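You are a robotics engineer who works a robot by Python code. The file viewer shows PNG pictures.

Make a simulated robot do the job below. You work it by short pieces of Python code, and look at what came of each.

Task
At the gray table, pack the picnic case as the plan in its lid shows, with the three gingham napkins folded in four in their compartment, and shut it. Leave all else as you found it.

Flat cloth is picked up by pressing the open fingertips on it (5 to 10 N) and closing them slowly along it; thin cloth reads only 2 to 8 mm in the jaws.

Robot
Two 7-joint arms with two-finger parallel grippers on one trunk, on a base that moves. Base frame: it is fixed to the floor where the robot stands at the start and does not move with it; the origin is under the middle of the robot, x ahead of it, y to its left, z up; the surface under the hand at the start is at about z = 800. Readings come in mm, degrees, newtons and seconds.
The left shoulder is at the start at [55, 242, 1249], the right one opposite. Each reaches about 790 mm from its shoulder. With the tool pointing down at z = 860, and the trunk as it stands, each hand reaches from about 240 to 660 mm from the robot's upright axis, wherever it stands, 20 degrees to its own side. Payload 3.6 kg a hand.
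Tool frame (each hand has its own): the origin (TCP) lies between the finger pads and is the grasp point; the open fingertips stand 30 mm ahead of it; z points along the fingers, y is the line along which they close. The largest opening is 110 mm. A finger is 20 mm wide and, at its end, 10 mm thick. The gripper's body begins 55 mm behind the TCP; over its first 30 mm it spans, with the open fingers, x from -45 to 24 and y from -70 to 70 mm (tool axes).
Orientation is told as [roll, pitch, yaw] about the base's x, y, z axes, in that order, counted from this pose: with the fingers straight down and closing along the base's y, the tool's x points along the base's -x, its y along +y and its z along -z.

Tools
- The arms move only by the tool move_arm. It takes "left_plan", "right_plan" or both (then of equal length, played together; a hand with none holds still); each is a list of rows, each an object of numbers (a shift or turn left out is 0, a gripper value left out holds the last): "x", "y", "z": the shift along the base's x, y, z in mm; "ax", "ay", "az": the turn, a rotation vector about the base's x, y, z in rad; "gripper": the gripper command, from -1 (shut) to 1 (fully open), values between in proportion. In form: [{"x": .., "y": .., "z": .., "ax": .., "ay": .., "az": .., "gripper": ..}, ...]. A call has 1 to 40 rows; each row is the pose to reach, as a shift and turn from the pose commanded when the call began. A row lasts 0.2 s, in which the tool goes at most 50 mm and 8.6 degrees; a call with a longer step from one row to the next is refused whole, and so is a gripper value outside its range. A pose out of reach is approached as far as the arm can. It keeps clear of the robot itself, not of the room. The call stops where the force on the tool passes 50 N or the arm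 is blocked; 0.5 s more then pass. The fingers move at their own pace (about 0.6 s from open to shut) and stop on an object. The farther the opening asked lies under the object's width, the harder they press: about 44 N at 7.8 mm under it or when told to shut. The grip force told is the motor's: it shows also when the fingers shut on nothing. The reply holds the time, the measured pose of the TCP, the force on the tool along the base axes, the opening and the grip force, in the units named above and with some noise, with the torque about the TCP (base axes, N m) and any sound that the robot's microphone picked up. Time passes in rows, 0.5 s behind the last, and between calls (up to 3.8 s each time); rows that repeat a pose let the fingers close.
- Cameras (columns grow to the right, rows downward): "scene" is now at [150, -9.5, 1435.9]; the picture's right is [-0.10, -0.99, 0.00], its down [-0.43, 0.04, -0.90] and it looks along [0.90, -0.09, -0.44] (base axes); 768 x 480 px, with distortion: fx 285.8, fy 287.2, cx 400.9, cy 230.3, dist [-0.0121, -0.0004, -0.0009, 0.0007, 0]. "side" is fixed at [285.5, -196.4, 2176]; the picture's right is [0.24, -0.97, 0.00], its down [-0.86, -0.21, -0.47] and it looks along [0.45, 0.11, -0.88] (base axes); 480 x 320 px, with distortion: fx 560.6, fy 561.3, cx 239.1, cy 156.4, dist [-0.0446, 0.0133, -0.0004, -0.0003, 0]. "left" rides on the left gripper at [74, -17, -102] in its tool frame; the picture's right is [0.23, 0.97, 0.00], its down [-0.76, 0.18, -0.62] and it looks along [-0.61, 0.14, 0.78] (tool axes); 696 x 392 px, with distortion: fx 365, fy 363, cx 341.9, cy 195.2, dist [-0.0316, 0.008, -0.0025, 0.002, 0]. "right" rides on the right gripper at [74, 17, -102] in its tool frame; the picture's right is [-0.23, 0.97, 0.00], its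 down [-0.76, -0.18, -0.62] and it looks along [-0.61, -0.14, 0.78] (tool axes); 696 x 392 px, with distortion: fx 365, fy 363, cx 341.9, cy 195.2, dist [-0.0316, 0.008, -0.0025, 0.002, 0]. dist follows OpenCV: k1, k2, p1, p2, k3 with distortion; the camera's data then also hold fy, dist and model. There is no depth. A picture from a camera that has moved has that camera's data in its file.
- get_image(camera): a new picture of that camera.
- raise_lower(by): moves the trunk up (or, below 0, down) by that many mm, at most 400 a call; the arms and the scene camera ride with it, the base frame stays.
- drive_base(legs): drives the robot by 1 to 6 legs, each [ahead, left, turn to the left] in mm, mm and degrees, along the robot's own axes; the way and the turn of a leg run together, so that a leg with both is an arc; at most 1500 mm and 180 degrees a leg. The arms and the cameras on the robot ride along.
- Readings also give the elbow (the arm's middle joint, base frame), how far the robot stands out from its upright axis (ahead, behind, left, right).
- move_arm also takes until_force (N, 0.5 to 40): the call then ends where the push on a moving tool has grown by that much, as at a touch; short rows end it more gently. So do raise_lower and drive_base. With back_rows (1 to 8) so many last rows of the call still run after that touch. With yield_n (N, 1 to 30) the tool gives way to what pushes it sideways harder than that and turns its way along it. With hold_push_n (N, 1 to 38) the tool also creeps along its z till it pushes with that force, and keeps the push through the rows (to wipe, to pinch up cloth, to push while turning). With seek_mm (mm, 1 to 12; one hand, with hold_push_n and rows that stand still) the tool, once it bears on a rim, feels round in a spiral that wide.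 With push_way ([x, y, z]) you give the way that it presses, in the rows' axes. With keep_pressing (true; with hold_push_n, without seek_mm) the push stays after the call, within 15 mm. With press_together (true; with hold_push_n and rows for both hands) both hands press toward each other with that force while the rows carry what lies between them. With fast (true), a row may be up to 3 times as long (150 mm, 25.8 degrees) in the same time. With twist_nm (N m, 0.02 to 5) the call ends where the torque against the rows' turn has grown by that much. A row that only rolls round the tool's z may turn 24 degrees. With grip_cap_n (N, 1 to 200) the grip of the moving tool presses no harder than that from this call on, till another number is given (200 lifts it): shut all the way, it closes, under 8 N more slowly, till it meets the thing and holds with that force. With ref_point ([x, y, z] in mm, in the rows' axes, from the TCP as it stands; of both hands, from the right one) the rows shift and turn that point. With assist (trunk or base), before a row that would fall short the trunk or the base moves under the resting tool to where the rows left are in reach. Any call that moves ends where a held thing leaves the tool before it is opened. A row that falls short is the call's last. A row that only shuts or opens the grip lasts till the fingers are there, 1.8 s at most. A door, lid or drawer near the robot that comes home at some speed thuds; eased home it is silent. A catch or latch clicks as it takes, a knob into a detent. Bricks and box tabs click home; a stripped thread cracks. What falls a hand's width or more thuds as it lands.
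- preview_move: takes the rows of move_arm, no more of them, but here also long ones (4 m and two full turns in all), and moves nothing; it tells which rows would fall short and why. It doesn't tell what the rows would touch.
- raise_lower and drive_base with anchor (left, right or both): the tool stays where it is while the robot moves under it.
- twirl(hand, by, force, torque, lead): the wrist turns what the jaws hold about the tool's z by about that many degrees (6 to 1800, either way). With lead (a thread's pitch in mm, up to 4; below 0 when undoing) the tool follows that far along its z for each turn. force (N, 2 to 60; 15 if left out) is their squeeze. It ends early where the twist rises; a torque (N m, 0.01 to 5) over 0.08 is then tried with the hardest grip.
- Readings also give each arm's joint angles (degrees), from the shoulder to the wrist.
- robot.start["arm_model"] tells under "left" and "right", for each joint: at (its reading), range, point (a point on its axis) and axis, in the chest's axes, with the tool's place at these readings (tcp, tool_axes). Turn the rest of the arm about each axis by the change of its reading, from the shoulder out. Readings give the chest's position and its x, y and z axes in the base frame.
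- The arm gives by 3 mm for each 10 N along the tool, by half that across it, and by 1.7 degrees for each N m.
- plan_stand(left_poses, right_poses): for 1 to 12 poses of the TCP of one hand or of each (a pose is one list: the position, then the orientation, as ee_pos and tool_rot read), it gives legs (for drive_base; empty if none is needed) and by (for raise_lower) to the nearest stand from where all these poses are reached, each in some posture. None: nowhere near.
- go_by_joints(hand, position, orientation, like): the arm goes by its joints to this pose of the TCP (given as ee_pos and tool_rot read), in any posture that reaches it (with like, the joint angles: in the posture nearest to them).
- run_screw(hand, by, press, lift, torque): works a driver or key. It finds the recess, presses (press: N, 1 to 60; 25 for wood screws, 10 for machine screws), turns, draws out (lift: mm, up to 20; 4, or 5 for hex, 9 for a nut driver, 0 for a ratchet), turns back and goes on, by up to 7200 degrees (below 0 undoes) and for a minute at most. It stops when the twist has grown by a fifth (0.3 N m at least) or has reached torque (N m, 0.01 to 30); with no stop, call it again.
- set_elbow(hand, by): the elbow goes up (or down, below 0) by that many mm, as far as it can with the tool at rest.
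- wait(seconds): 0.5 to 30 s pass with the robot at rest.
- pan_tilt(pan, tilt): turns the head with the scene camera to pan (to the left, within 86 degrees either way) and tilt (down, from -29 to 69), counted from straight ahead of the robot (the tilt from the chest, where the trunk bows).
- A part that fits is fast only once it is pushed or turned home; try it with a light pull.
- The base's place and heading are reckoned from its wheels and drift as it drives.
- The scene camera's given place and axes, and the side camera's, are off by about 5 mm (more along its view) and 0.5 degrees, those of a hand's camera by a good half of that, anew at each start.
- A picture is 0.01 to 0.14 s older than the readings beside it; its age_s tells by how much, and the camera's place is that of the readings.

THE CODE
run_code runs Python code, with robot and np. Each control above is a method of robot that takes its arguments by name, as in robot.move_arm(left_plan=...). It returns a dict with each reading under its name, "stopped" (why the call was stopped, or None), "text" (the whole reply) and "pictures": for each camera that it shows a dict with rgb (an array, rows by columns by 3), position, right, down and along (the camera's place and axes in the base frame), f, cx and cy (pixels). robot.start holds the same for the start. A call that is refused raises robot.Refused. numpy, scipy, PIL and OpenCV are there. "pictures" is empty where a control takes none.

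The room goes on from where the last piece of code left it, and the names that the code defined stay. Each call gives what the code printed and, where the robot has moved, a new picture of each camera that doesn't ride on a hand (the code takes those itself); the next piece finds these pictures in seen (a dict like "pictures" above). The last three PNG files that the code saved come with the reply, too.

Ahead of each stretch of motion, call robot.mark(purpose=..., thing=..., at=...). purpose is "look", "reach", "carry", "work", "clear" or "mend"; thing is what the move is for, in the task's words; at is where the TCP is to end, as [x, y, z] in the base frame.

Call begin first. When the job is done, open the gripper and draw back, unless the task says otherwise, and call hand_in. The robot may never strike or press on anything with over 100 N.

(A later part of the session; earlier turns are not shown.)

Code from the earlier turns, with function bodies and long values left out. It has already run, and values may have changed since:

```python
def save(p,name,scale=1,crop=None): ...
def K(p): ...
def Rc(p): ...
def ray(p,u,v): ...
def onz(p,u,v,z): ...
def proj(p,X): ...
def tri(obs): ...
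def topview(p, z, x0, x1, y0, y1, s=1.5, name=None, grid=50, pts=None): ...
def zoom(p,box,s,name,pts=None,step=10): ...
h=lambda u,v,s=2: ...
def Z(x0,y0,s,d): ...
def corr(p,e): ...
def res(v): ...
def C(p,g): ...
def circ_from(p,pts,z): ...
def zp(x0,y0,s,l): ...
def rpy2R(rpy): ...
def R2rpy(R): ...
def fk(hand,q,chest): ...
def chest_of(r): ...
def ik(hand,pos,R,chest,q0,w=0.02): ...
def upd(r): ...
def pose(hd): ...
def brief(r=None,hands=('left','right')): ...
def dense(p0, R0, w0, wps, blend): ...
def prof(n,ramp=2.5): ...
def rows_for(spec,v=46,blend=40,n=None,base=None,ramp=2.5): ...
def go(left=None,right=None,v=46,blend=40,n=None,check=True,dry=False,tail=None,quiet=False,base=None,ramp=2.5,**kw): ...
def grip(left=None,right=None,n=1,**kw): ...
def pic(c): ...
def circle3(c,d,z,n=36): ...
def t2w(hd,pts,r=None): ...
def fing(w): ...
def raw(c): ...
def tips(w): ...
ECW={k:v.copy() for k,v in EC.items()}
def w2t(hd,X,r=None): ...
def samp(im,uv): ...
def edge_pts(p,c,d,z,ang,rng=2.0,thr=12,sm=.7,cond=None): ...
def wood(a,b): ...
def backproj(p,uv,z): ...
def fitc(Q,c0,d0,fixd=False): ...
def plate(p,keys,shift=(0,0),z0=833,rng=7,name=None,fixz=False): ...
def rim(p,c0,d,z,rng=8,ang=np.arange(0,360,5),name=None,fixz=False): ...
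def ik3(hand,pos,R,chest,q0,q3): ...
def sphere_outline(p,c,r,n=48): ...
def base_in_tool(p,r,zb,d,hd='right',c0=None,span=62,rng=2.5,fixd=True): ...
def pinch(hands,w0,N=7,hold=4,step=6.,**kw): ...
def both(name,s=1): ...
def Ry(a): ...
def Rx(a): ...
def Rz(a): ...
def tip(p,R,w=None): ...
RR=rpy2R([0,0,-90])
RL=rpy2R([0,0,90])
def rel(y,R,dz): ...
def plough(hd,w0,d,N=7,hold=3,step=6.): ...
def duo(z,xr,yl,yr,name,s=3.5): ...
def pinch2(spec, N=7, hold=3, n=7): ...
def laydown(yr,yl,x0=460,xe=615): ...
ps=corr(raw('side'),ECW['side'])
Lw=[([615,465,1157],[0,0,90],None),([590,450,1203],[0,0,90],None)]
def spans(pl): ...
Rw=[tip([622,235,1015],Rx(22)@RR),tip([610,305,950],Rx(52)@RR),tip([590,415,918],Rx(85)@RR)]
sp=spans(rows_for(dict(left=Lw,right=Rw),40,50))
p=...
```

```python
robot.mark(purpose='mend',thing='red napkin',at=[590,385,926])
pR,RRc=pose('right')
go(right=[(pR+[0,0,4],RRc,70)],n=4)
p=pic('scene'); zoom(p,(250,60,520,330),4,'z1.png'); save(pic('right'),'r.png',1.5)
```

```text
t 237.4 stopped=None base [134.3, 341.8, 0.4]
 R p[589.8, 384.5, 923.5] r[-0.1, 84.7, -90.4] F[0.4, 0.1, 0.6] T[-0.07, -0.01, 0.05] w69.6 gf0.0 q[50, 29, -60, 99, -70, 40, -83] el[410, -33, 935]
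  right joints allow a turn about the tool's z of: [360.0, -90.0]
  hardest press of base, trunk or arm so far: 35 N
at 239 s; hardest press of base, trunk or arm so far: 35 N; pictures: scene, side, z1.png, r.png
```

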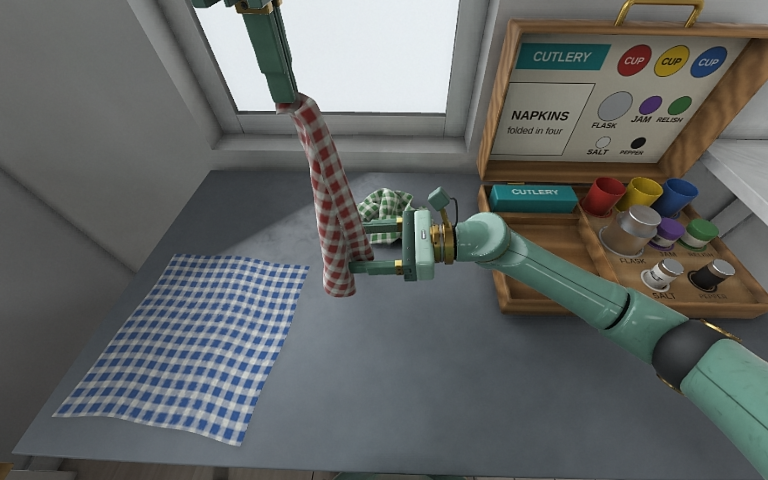

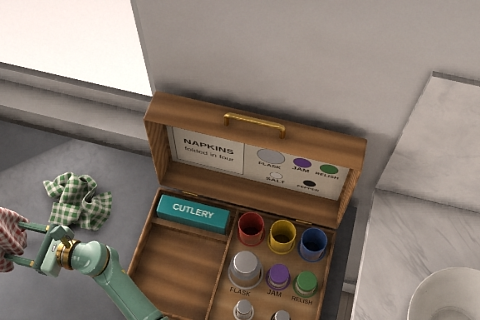

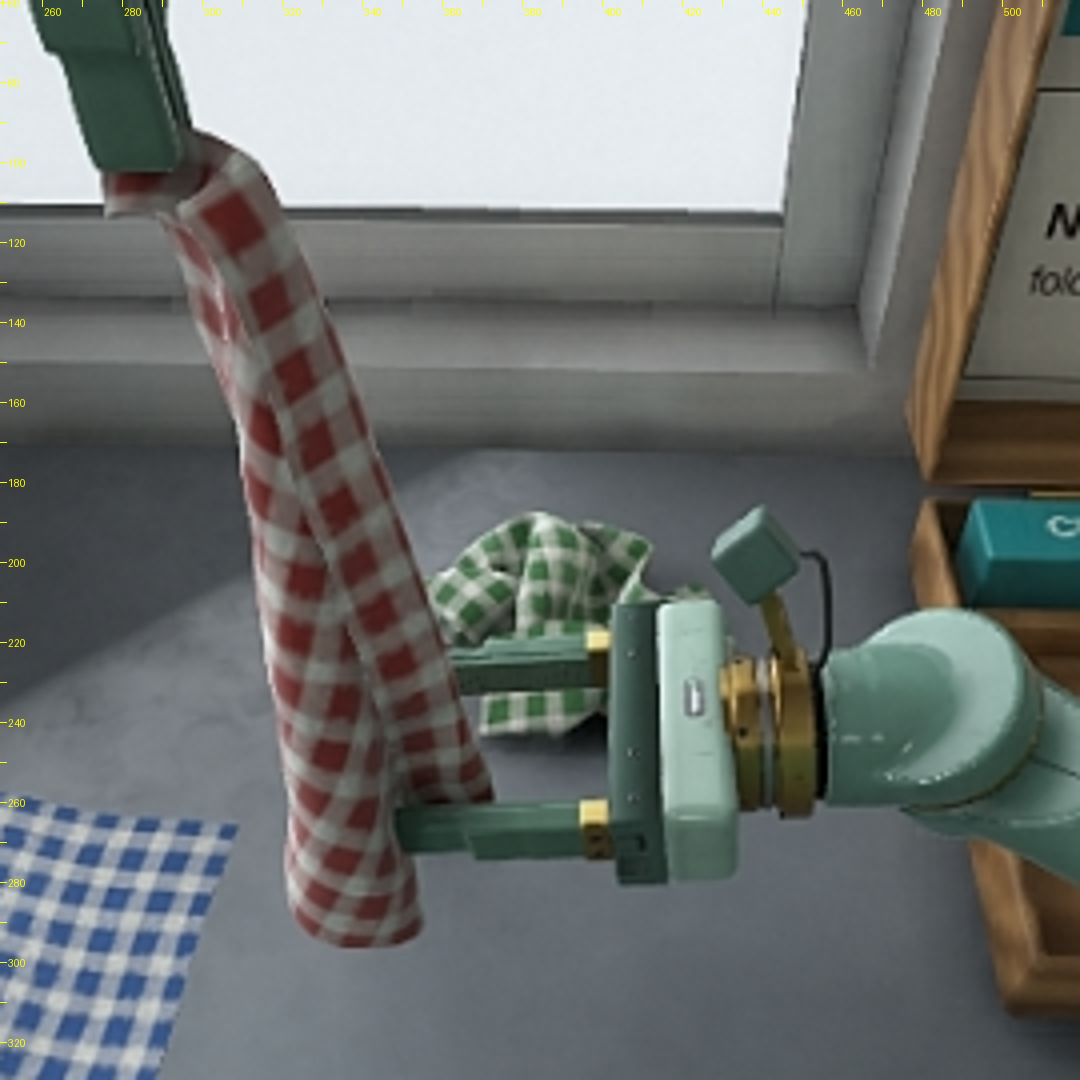

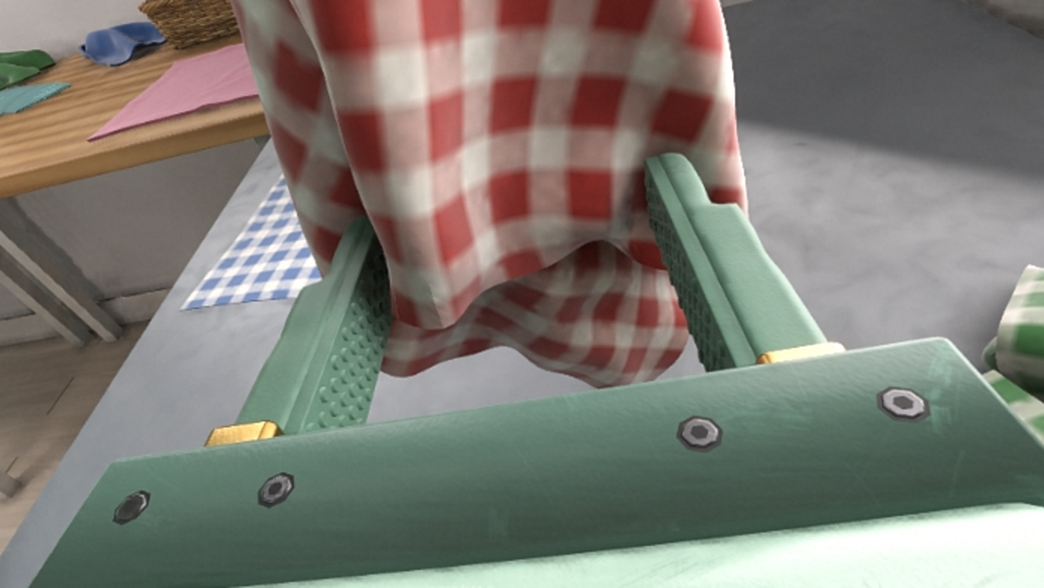

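```python
pr=pic('right'); zoom(pr,(200,60,500,270),4,'z2.png'); zoom(p,(315,215,400,300),12,'z1.png')
print(tri([(p,373,259),(pr,297,218)]))
ps=corr(raw('side'),ECW['side']); zoom(ps,(0,190,90,290),9,'sd.png')
print(pose('right'))
```

```text
(array([571. , 381.5, 916. ]), [0.4, 0.4])
(array([589.8, 384.5, 923.5]), array([[ 6.44863115e-04,  9.99986240e-01,  5.20611688e-03],
       [ 9.23683364e-02, -5.24342546e-03,  9.95711101e-01],
       [ 9.95724698e-01, -1.61217006e-04, -9.23704468e-02]]))
at 239 s; hardest press of base, trunk or arm so far: 35 N; pictures: z2.png, z1.png, sd.png
```

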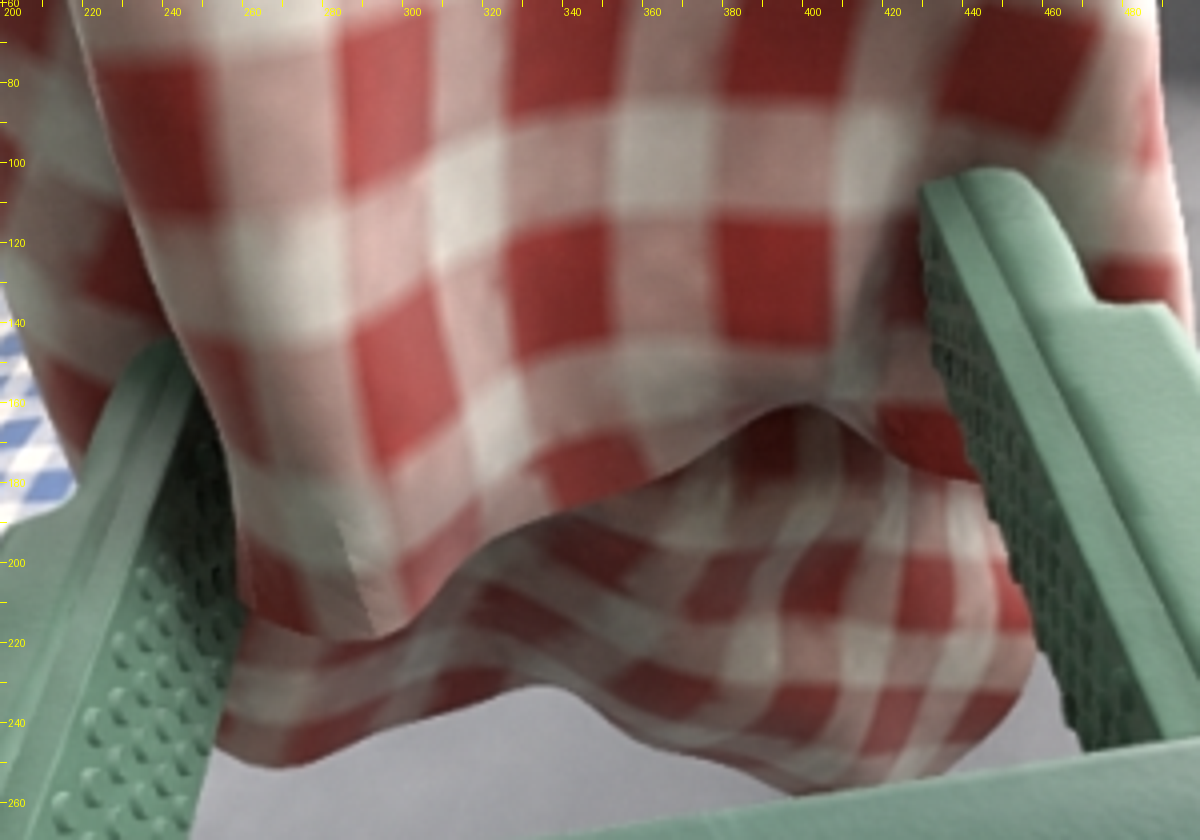

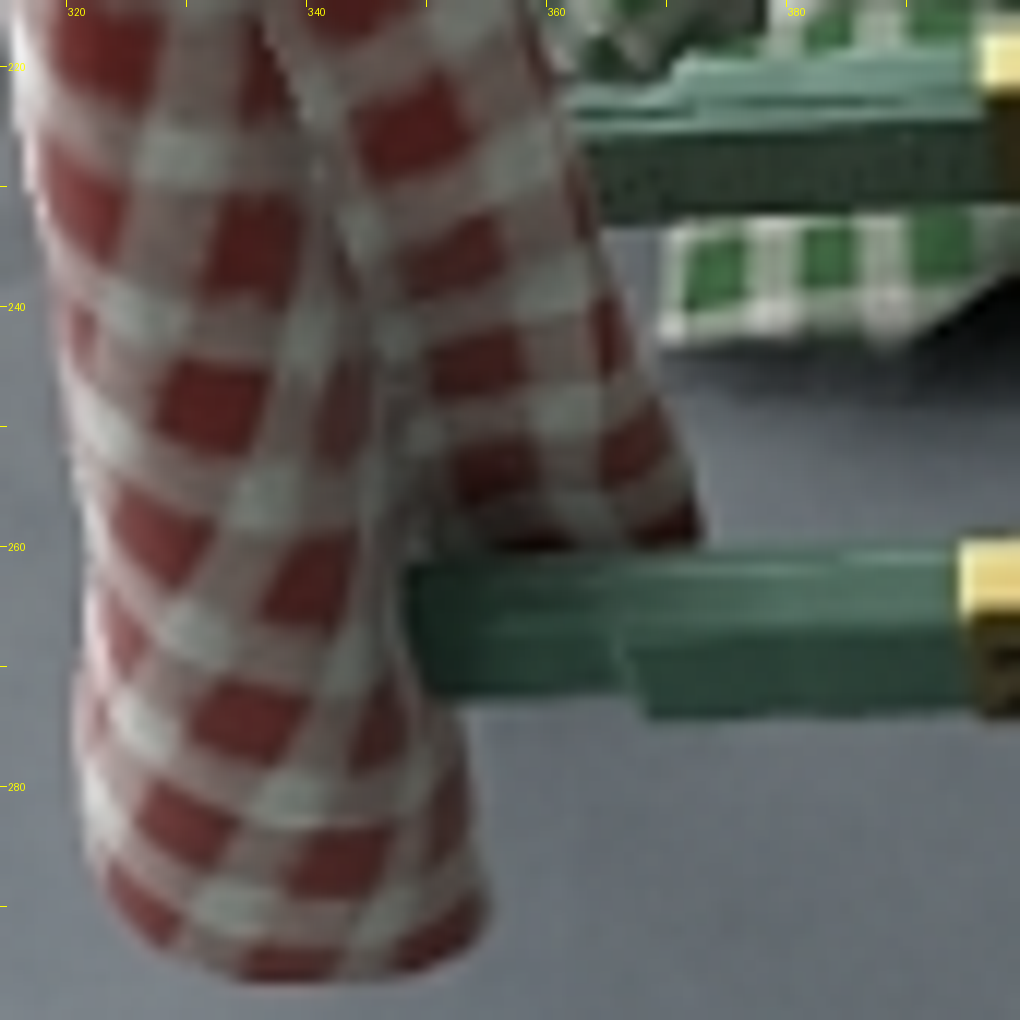

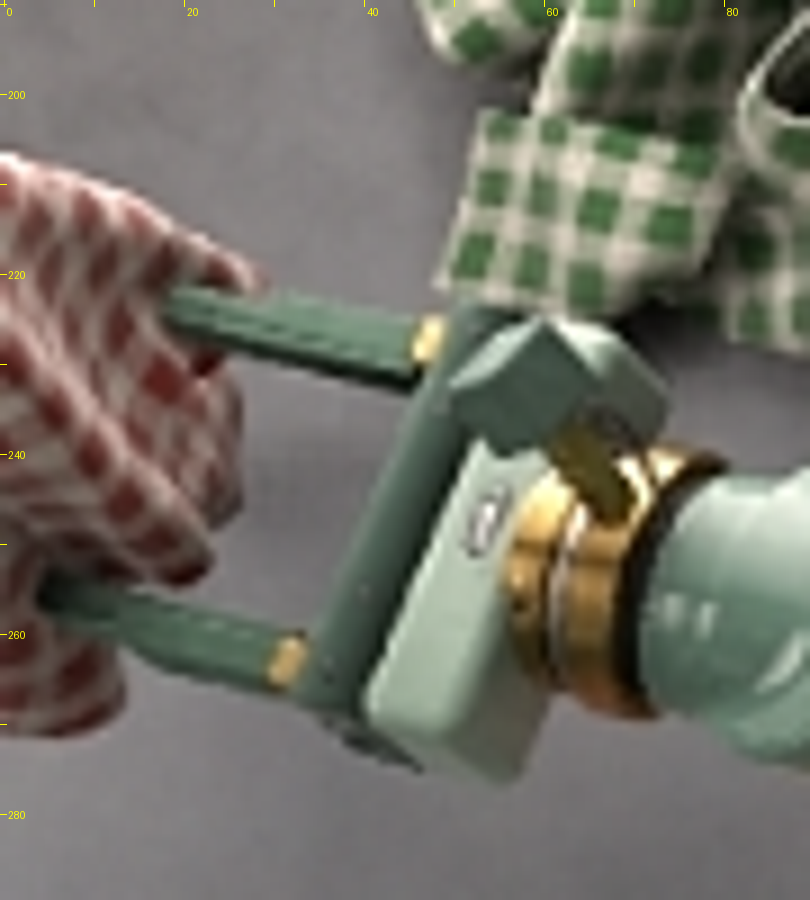

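```python
robot.mark(purpose='mend',thing='red napkin',at=[573,369,933])
go(right=[([586,372,929],RRc,66),([574,369,933],RRc,36)],n=5,blend=6)
p=pic('scene');pr=pic('right'); zoom(pr,(200,60,500,270),4,'z2.png'); zoom(p,(315,215,400,300),10,'z1.png')
```

```text
t 240.7 stopped=None base [134.3, 341.8, 0.4]
 R p[573.8, 368.6, 932.7] r[3.3, 85.1, -87.2] F[0.6, 0.2, 0.2] T[-0.02, 0.0, 0.09] w35.5 gf0.1 q[48, 33, -60, 105, -70, 39, -82] el[399, -53, 938]
  right joints allow a turn about the tool's z of: [360.0, -90.0]
  hardest press of base, trunk or arm so far: 35 N
at 241 s; hardest press of base, trunk or arm so far: 35 N; pictures: scene, side, z2.png, z1.png
```

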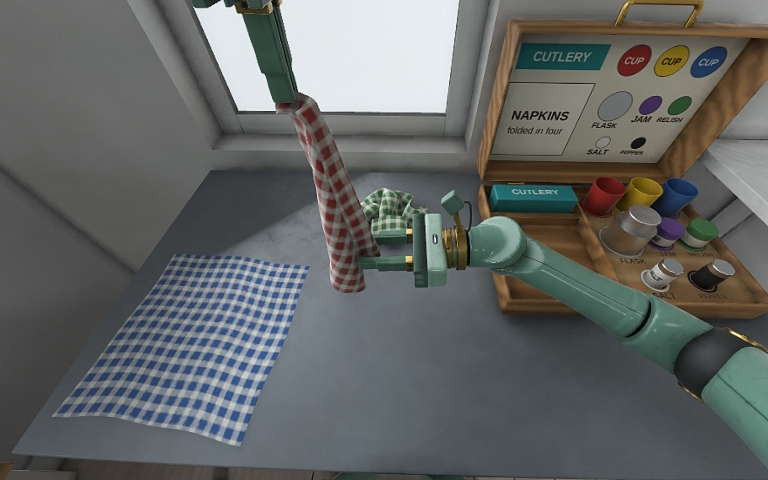

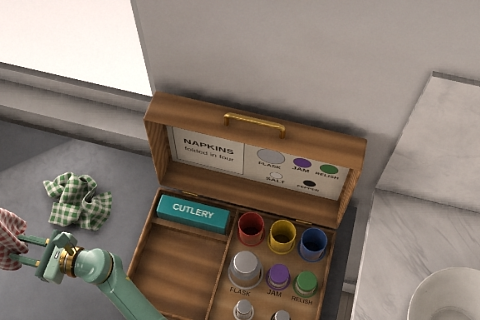

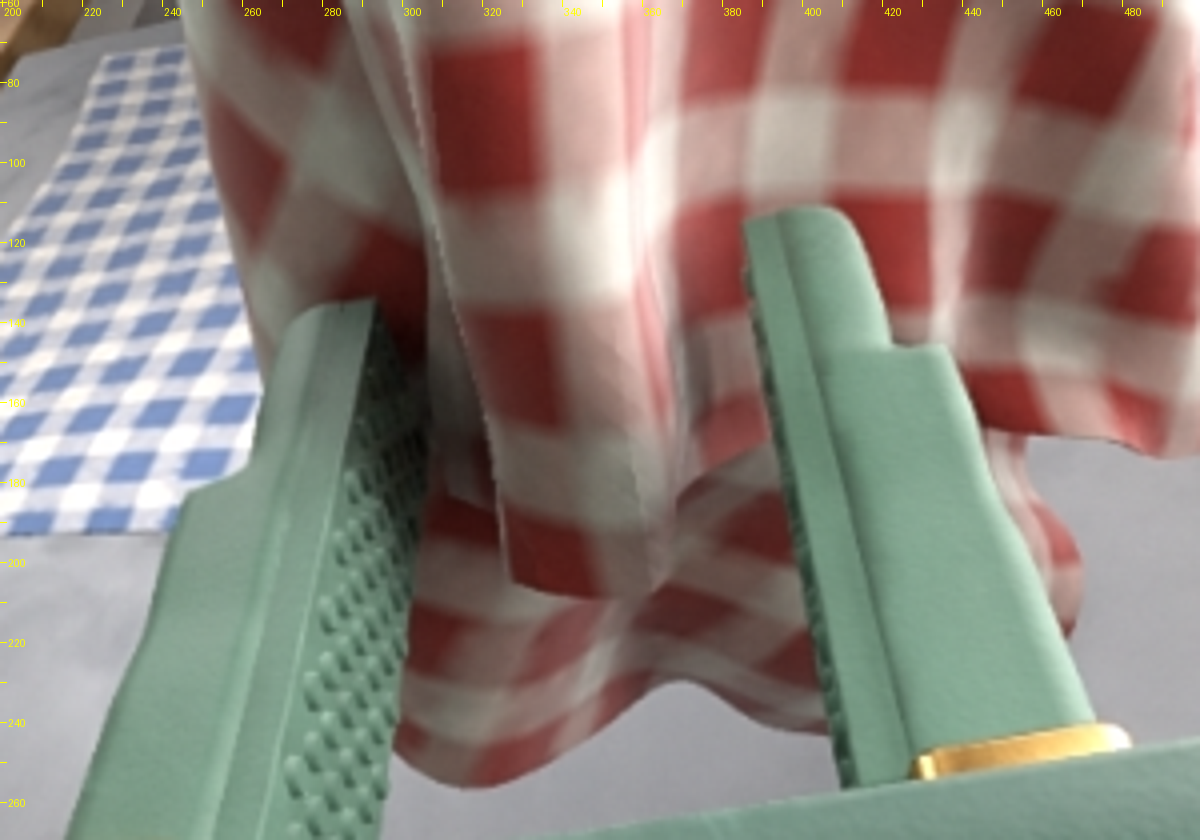

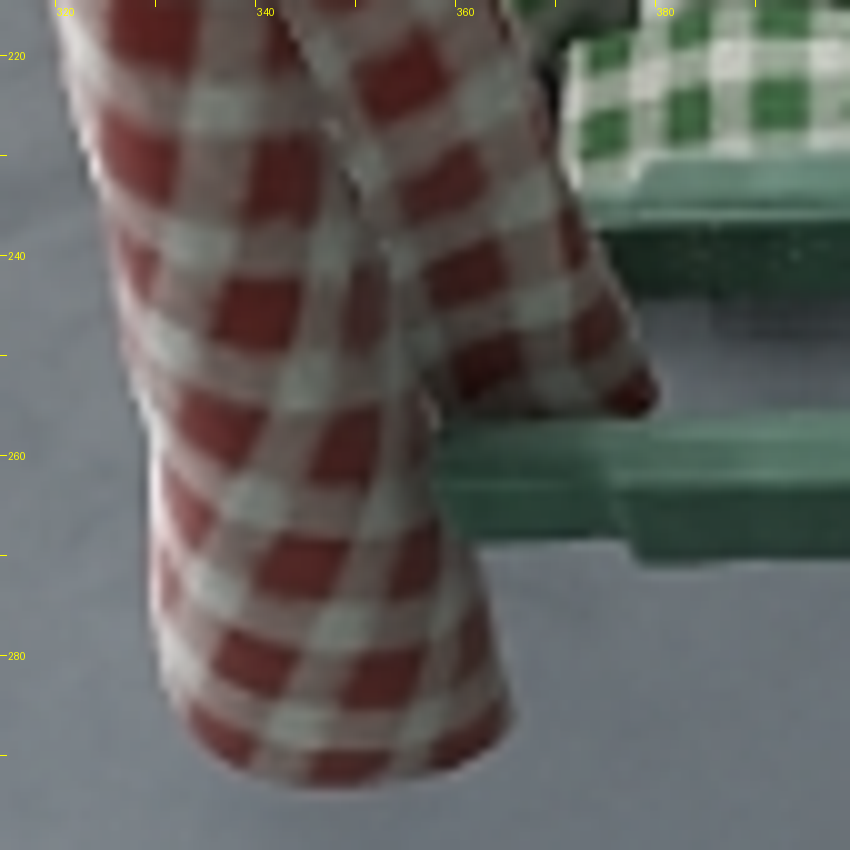

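```python
robot.mark(purpose='mend',thing='red napkin',at=[577,357,935])
go(right=[([577,358,935],RRc,30),([577,357,935],RRc,18)],n=4,blend=4,tail=[8,0,0])
p=pic('scene');pr=pic('right'); zoom(pr,(200,60,500,270),4,'z2.png'); zoom(p,(315,215,400,300),10,'z1.png')
```

```text
t 243.3 stopped=None base [134.3, 341.8, 0.4]
 R p[577.1, 357.5, 935.1] r[4.2, 84.7, -86.3] F[0.6, -0.2, 0.2] T[0.01, 0.0, 0.08] w2.2 gf35.6 q[48, 35, -59, 105, -69, 40, -82] el[397, -60, 941]
  left_mean force: [-0.15, -0.14, -0.28]
  right_mean force: [0.37, 0.04, 0.43]
  right joints allow a turn about the tool's z of: [360.0, -90.0]
  hardest press of base, trunk or arm so far: 35 N
at 244 s; hardest press of base, trunk or arm so far: 35 N; pictures: scene, side, z2.png, z1.png
```

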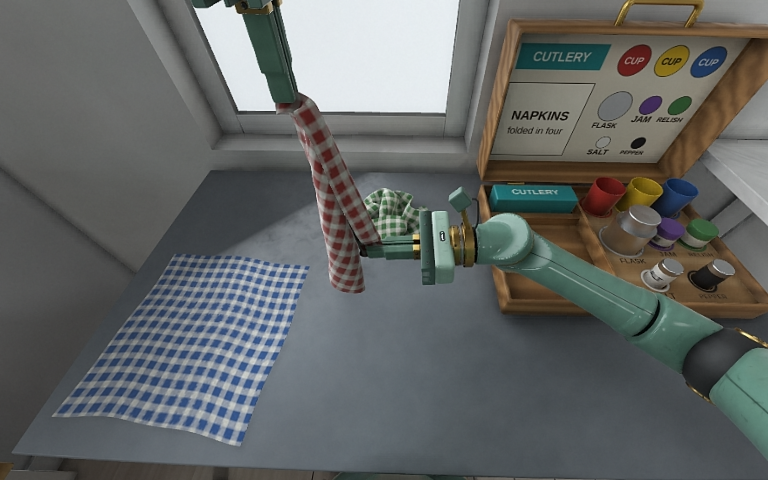

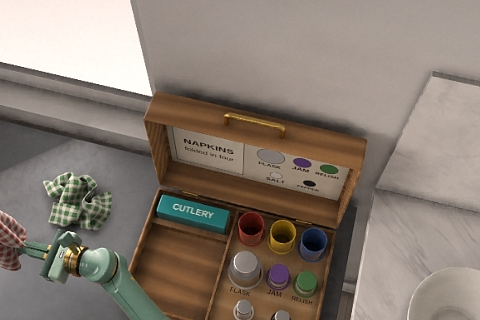

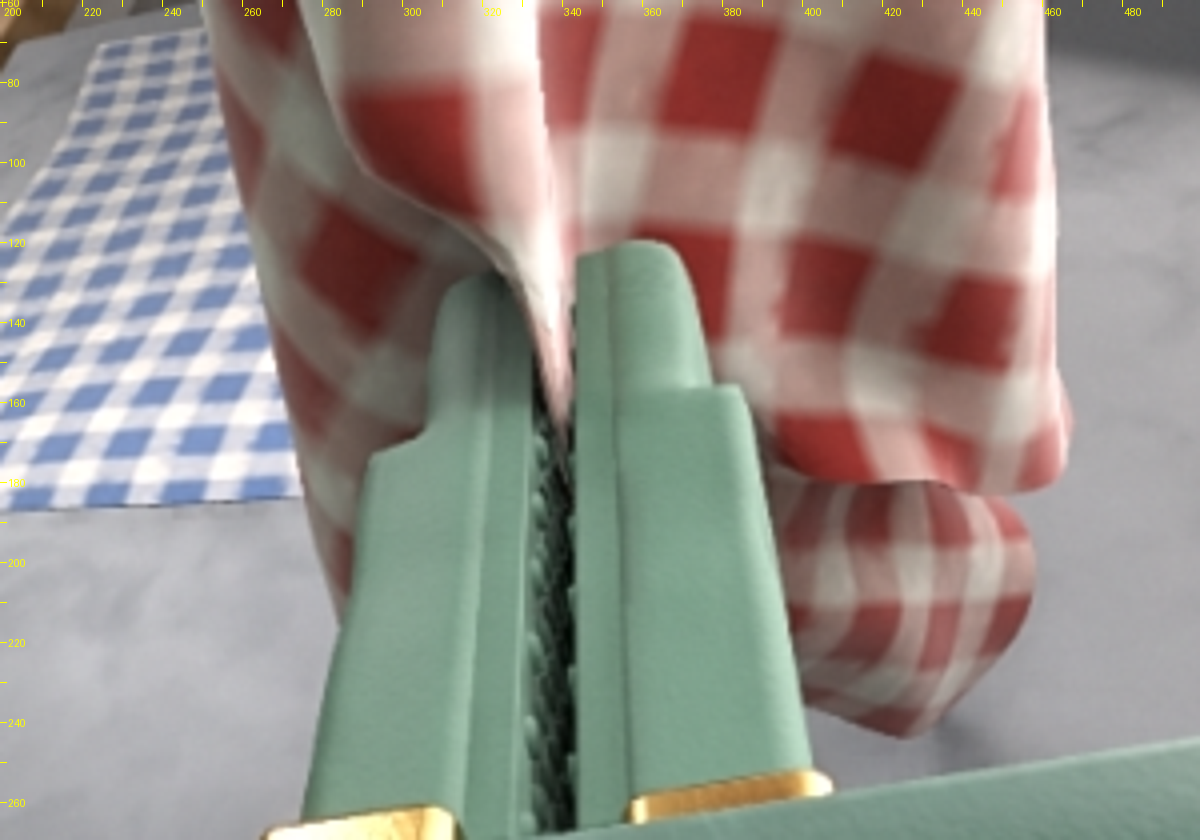

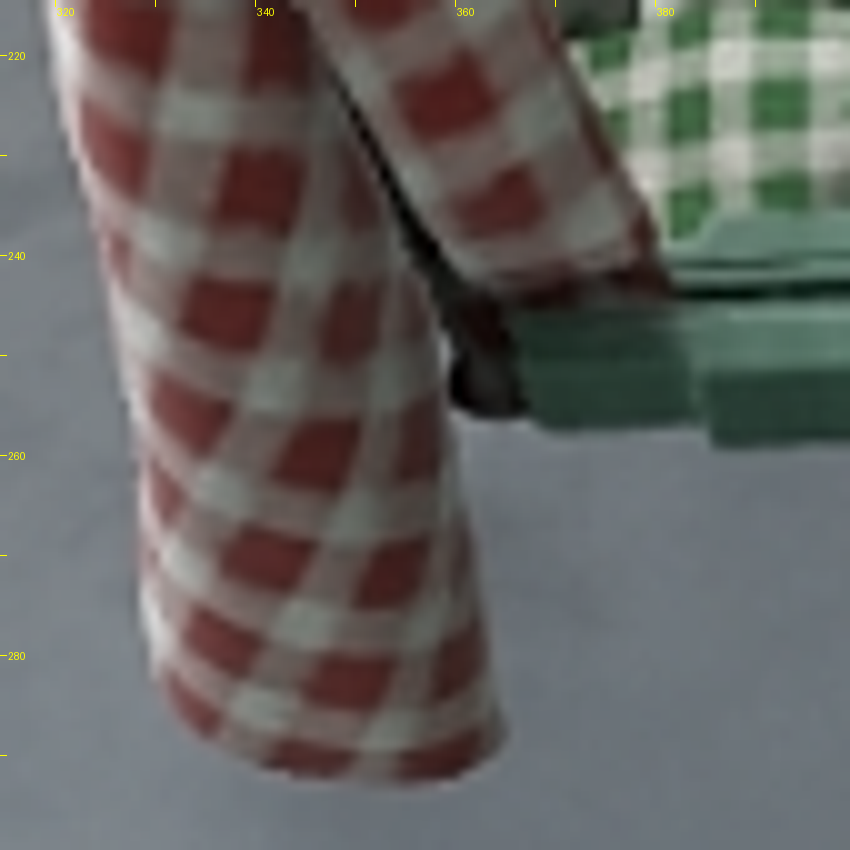

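```python
Lw=[([612,465,1160],[0,0,90],None),([635,479,1108],[0,0,90],None)]
Rw=[tip([600,300,960],Rx(52)@RR),tip([622,238,1018],Rx(22)@RR),([635,213,1105],RR,None)]
sp=spans(rows_for(dict(left=Lw,right=Rw),40,50)); print(sp)
if max(sp)<=269:
    robot.mark(purpose='mend',thing='red napkin',at=[635,213,1105])
    go(left=Lw,right=Rw,v=40,blend=50)
    p=pic('scene'); zoom(p,(260,110,540,300),4,'z1.png'); both('b.png')
```

```text
[256, 251, 247, 244, 242, 242, 242, 242, 244, 246, 250, 254, 260, 264, 266]
t 247.2 stopped=None base [134.3, 341.8, 0.4]
 L p[634.6, 478.8, 1108.0] r[-0.3, 0.2, 90.2] F[-0.3, 0.0, -0.3] T[-0.03, -0.03, 0.0] w1.9 gf25.3 q[117, 31, -85, 93, -121, 128, -72] el[485, 718, 1229]
 R p[635.5, 212.8, 1105.5] r[-0.3, 0.0, -90.1] F[0.1, 0.1, 0.0] T[0.01, 0.01, -0.01] w2.2 gf35.2 q[125, 29, -97, 92, -107, 116, -66] el[481, -30, 1263]
  left joints allow a turn about the tool's z of: [100.0, -270.0]
  right joints allow a turn about the tool's z of: [260.0, -100.0]
  hardest press of base, trunk or arm so far: 35 N
at 248 s; hardest press of base, trunk or arm so far: 35 N; pictures: scene, side, z1.png, b.png
```

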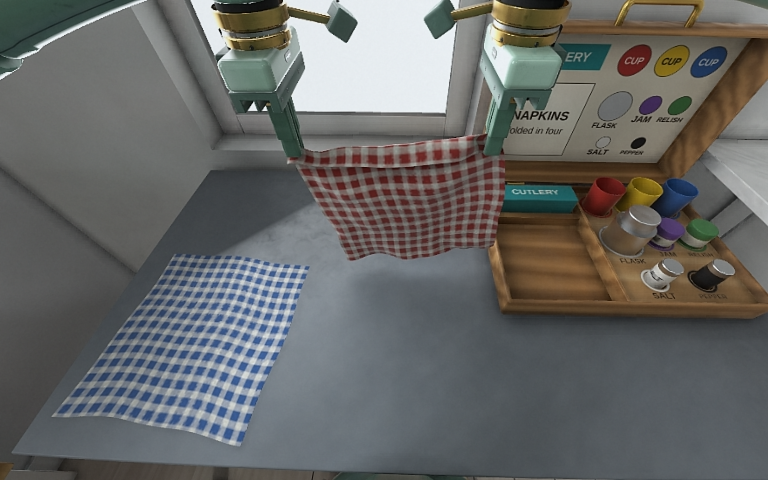

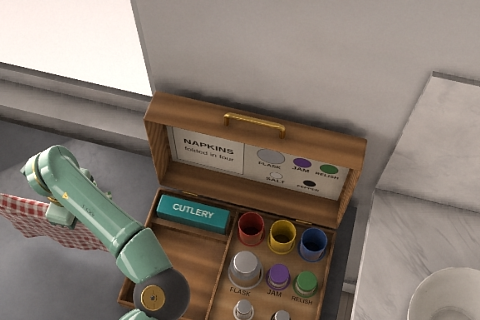

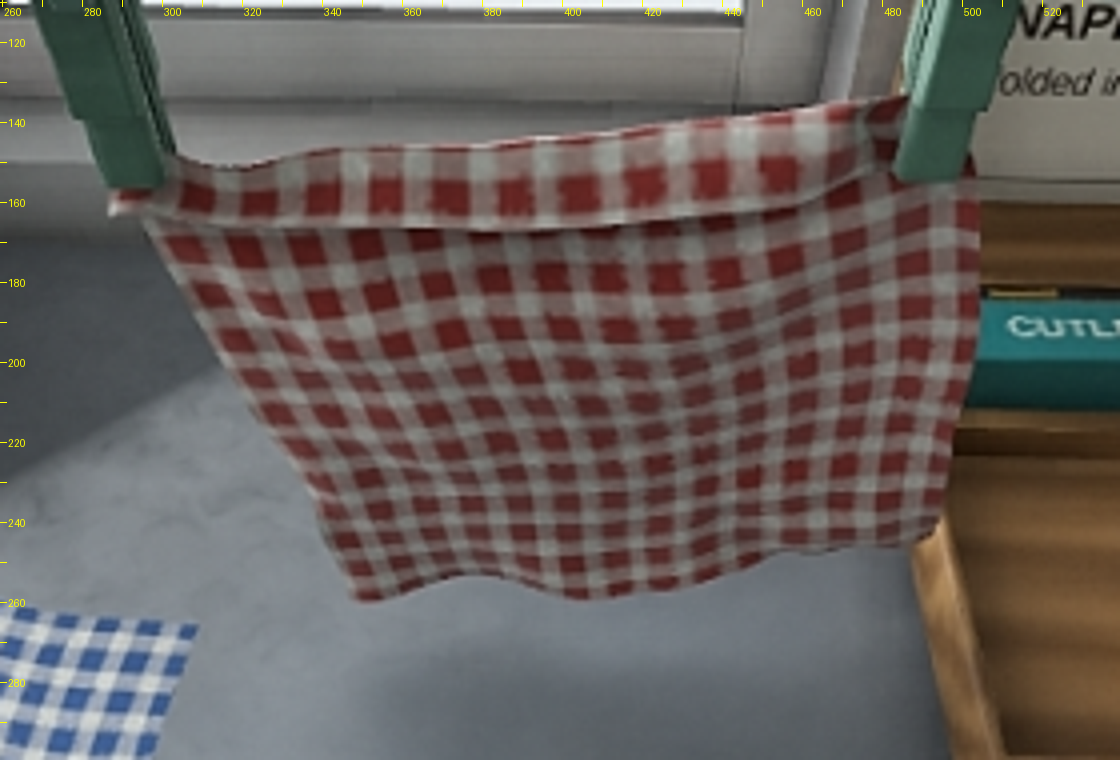

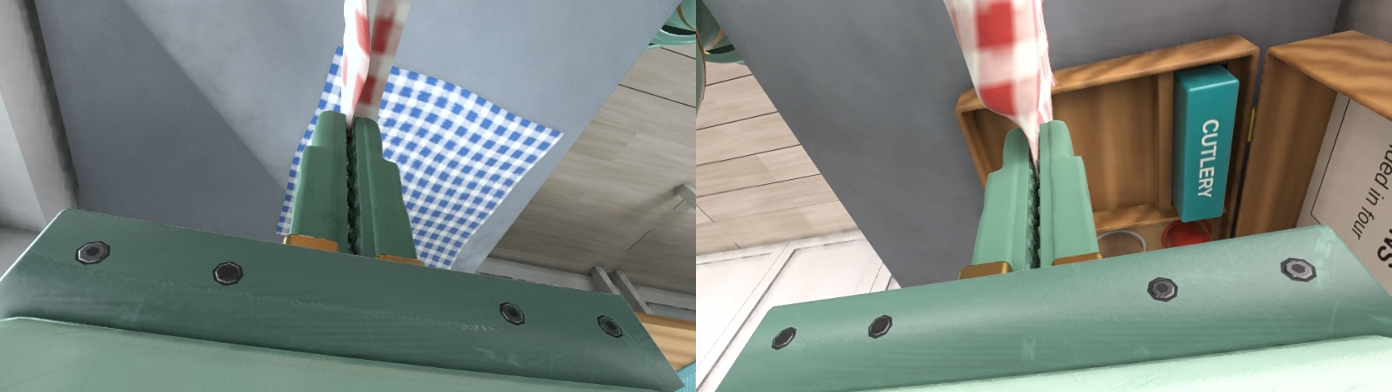

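```python
yl,yr=494,222
Lw=[tip([652,yl,1062],RL),tip([615,yl,1030],RL),tip([500,yl,905],Ry(6)@RL),tip([392,yl,818],Ry(14)@RL)]
Rw=[tip([652,yr,1048],RR),tip([615,yr,1016],RR),tip([502,yr,895],Ry(6)@RR),tip([400,yr,813],Ry(14)@RR)]
print(spans(rows_for(dict(left=Lw,right=Rw),26,20)))
go(left=Lw,right=Rw,v=26,blend=20,dry=True)
```

```text
[268, 272, 272, 272, 272, 272, 272, 272, 272, 272, 272, 272, 272, 272, 272, 272, 272]
17 rows: every row is in reach
at 248 s; hardest press of base, trunk or arm so far: 35 N; pictures: scene, side
```

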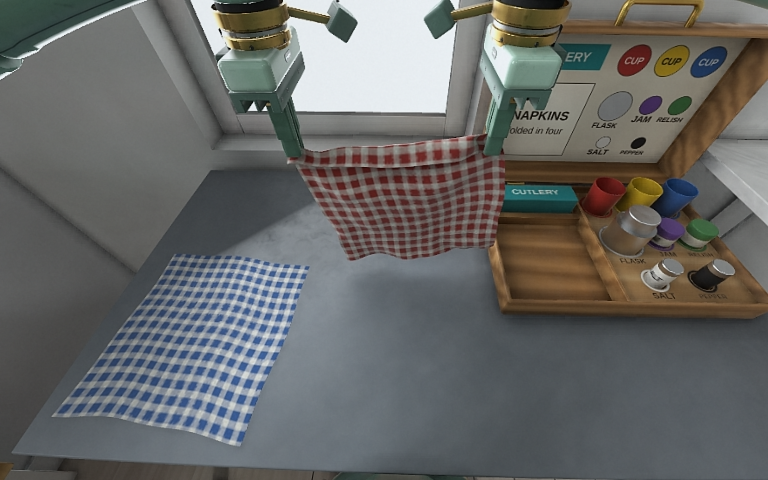

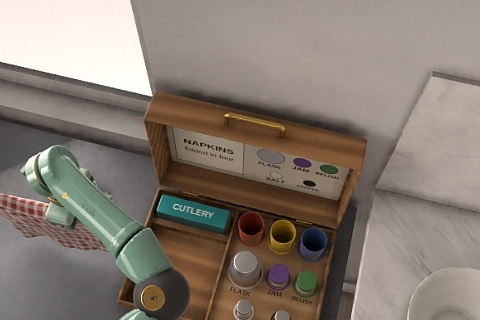

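```python
robot.mark(purpose='mend',thing='red napkin',at=[407,222,842])
go(left=Lw,right=Rw,v=26,blend=20)
p=pic('scene'); topview(p,801,320,720,150,570,2.4,'t.png',50); both('b.png')
```

```text
t 251.9 stopped=None base [134.3, 341.8, 0.4]
 L p[399.4, 494.1, 847.6] r[14.0, 0.0, 89.8] F[-0.1, -1.2, 0.4] T[-0.09, -0.06, 0.01] w1.9 gf25.3 q[76, 46, -92, 138, -137, 108, -32] el[432, 783, 1046]
 R p[406.3, 222.1, 842.0] r[-13.7, 0.3, -89.8] F[0.4, 1.8, 0.4] T[-0.02, 0.03, 0.01] w2.2 gf35.8 q[89, 35, -106, 134, -127, 93, -19] el[483, -60, 1085]
  left joints allow a turn about the tool's z of: [160.0, -230.0]
  right joints allow a turn about the tool's z of: [220.0, -170.0]
  hardest press of base, trunk or arm so far: 35 N
at 252 s; hardest press of base, trunk or arm so far: 35 N; pictures: scene, side, t.png, b.png
```

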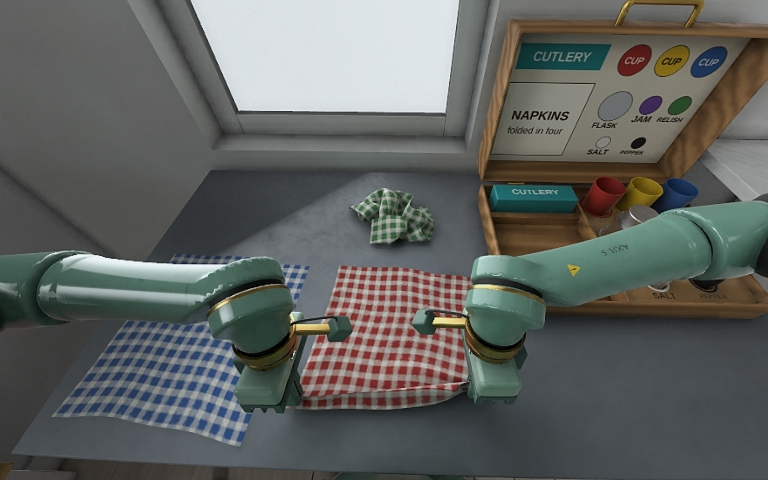

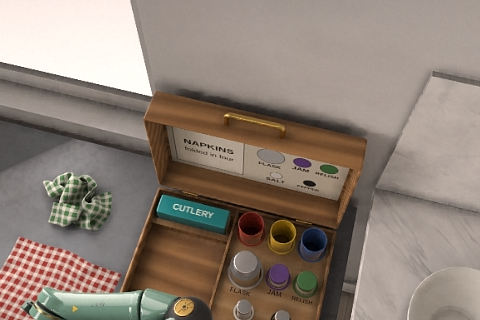

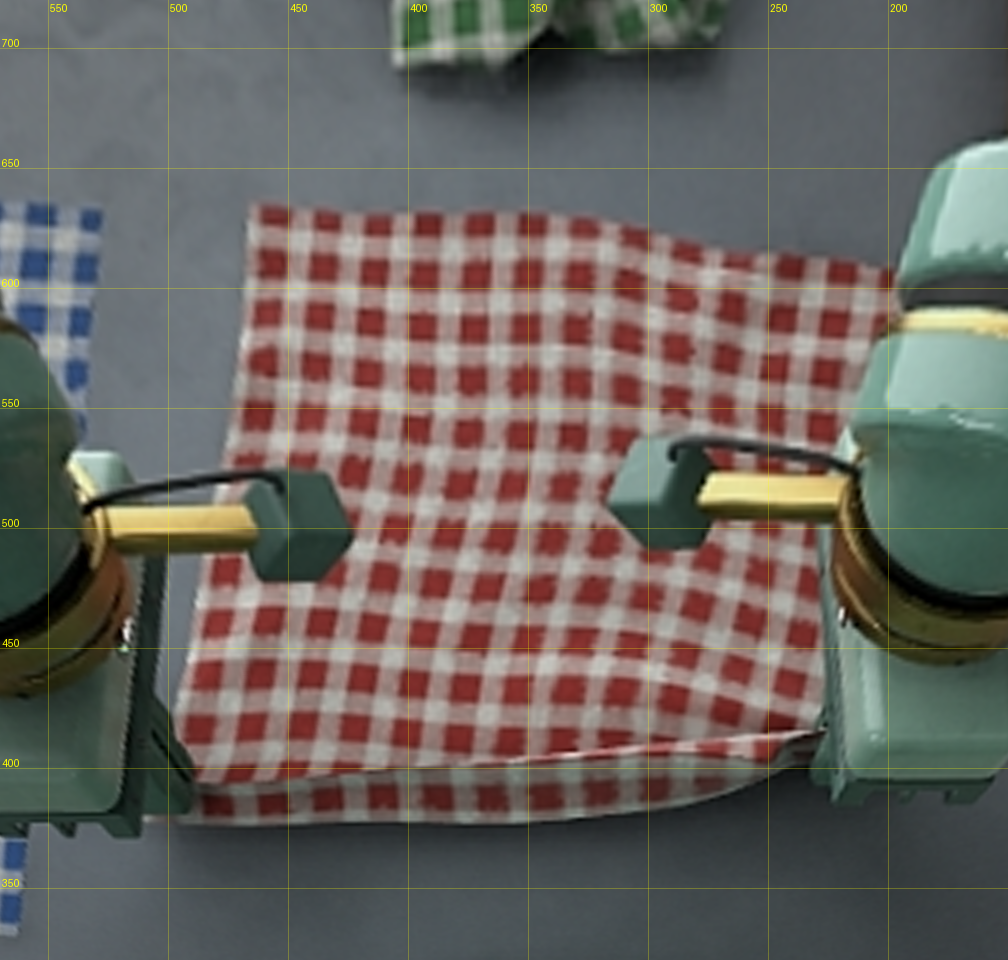

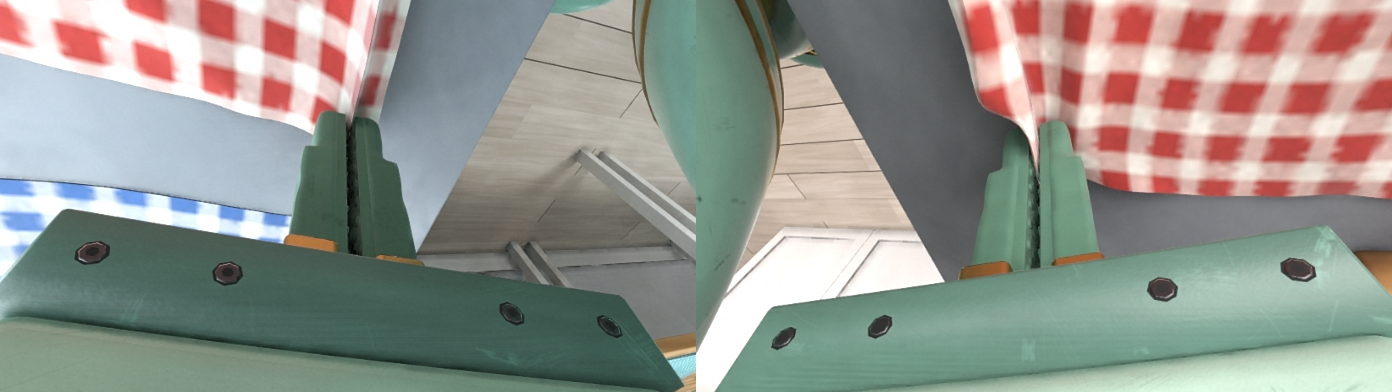

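```python
robot.mark(purpose='reach',thing='red napkin',at=[455,197,875])
pL,RLc=pose('left');pR,RRc=pose('right')
go(left=[(pL+[0,0,2],RLc,36),(pL+[10,0,42],RLc,46),([480,468,880],[0,0,84],50)],right=[(pR+[0,0,2],RRc,36),(pR+[10,0,44],RRc,46),([455,197,877],[0,0,-96],50)],v=26,blend=14)
p=pic('scene'); topview(p,801,320,720,150,570,2,'t.png',50)
duo(801,(370,580),(430,530),(150,250),'d.png',4)
```

```text
t 253.6 stopped=None base [134.3, 341.8, 0.4]
 L p[480.8, 468.6, 880.0] r[0.2, -0.1, 84.0] F[-0.1, 0.1, -0.2] T[-0.02, -0.01, 0.01] w49.3 gf0.0 q[85, 40, -91, 132, -141, 110, -39] el[465, 757, 1077]
 R p[455.7, 197.5, 877.3] r[-0.2, -0.3, -96.2] F[0.0, -0.4, 0.3] T[0.05, 0.0, 0.01] w49.8 gf0.1 q[97, 41, -105, 138, -134, 97, -14] el[474, -85, 1123]
  left joints allow a turn about the tool's z of: [160.0, -230.0]
  right joints allow a turn about the tool's z of: [210.0, -180.0]
  hardest press of base, trunk or arm so far: 35 N
at 254 s; hardest press of base, trunk or arm so far: 35 N; pictures: scene, side, t.png, d.png
```

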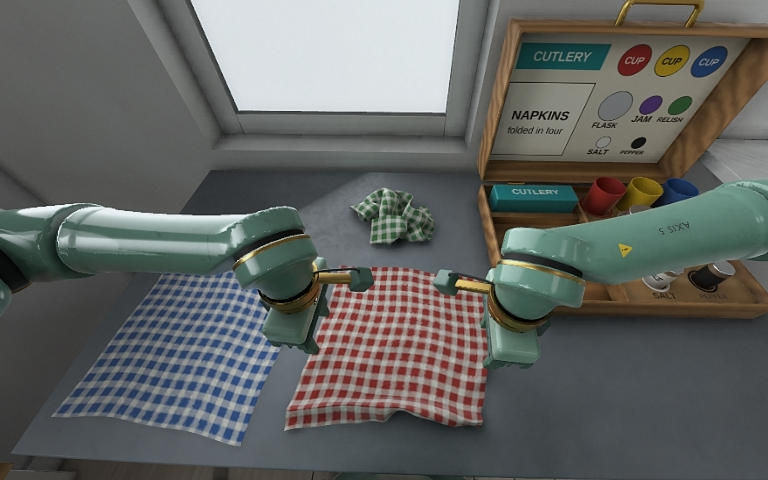

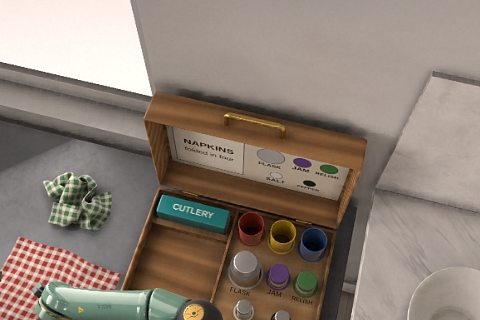

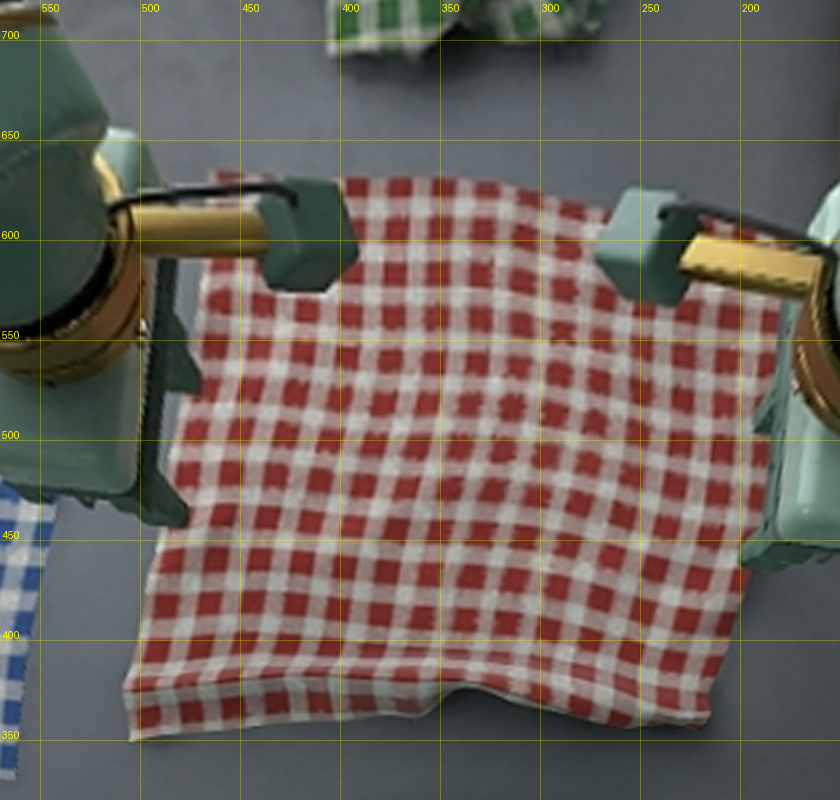

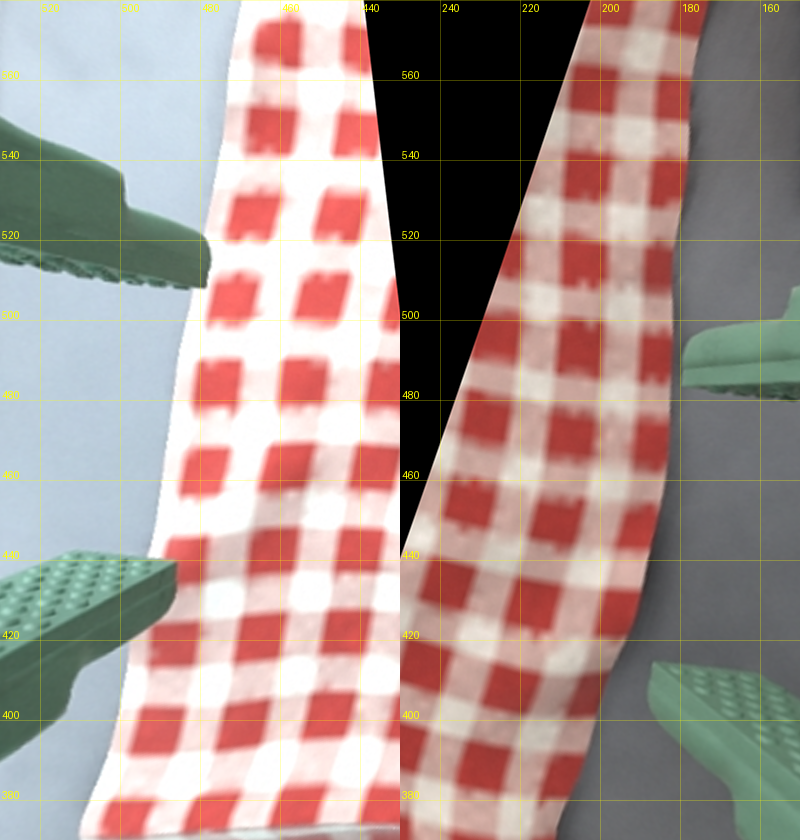

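```python
robot.mark(purpose='reach',thing='red napkin',at=[452.5,200.5,831])
go(left=[([485.5,470.3,850],[0,0,83],50),([485.5,470.3,835],[0,0,83],50)],right=[([452.5,200.8,847],[0,0,-98],50),([452.5,200.8,831.5],[0,0,-98],50)],v=20,blend=8)
robot.mark(purpose='work',thing='red napkin',at=[452.5,200.5,829])
pinch(('left','right'),50)
both('b.png')
```

```text
t 254.9 stopped=None base [134.3, 341.8, 0.4]
 L p[483.9, 469.8, 834.3] r[-0.3, 0.1, 82.8] F[-0.1, -0.1, 0.3] T[0.01, 0.01, 0.0] w49.3 gf0.0 q[80, 40, -95, 129, -146, 104, -40] el[458, 757, 1054]
 R p[452.5, 200.5, 831.4] r[-0.1, 0.0, -97.9] F[0.8, 0.3, 0.5] T[-0.05, 0.1, 0.0] w49.8 gf0.1 q[91, 39, -109, 135, -142, 93, -10] el[473, -79, 1093]
  left joints allow a turn about the tool's z of: [170.0, -230.0]
  right joints allow a turn about the tool's z of: [200.0, -190.0]
  hardest press of base, trunk or arm so far: 35 N
t 258.0 stopped=None base [134.4, 341.8, 0.4]
 L p[485.3, 469.0, 833.4] r[-0.4, -0.1, 82.8] F[0.6, 0.9, 6.2] T[0.02, -0.06, 0.0] w1.9 gf28.6 q[80, 39, -95, 128, -146, 104, -40] el[459, 756, 1054]
 R p[452.2, 200.4, 830.6] r[-0.1, 0.1, -97.9] F[0.4, -0.5, 7.0] T[-0.06, 0.11, 0.0] w1.9 gf27.5 q[91, 39, -109, 135, -142, 93, -10] el[473, -80, 1092]
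  left_mean force: [-0.36, 0.32, 6.49]
  right_mean force: [0.25, -0.2, 6.75]
  left joints allow a turn about the tool's z of: [170.0, -230.0]
  right joints allow a turn about the tool's z of: [200.0, -190.0]
  hardest press of base, trunk or arm so far: 35 N
at 258 s; hardest press of base, trunk or arm so far: 35 N; pictures: scene, side, b.png
```

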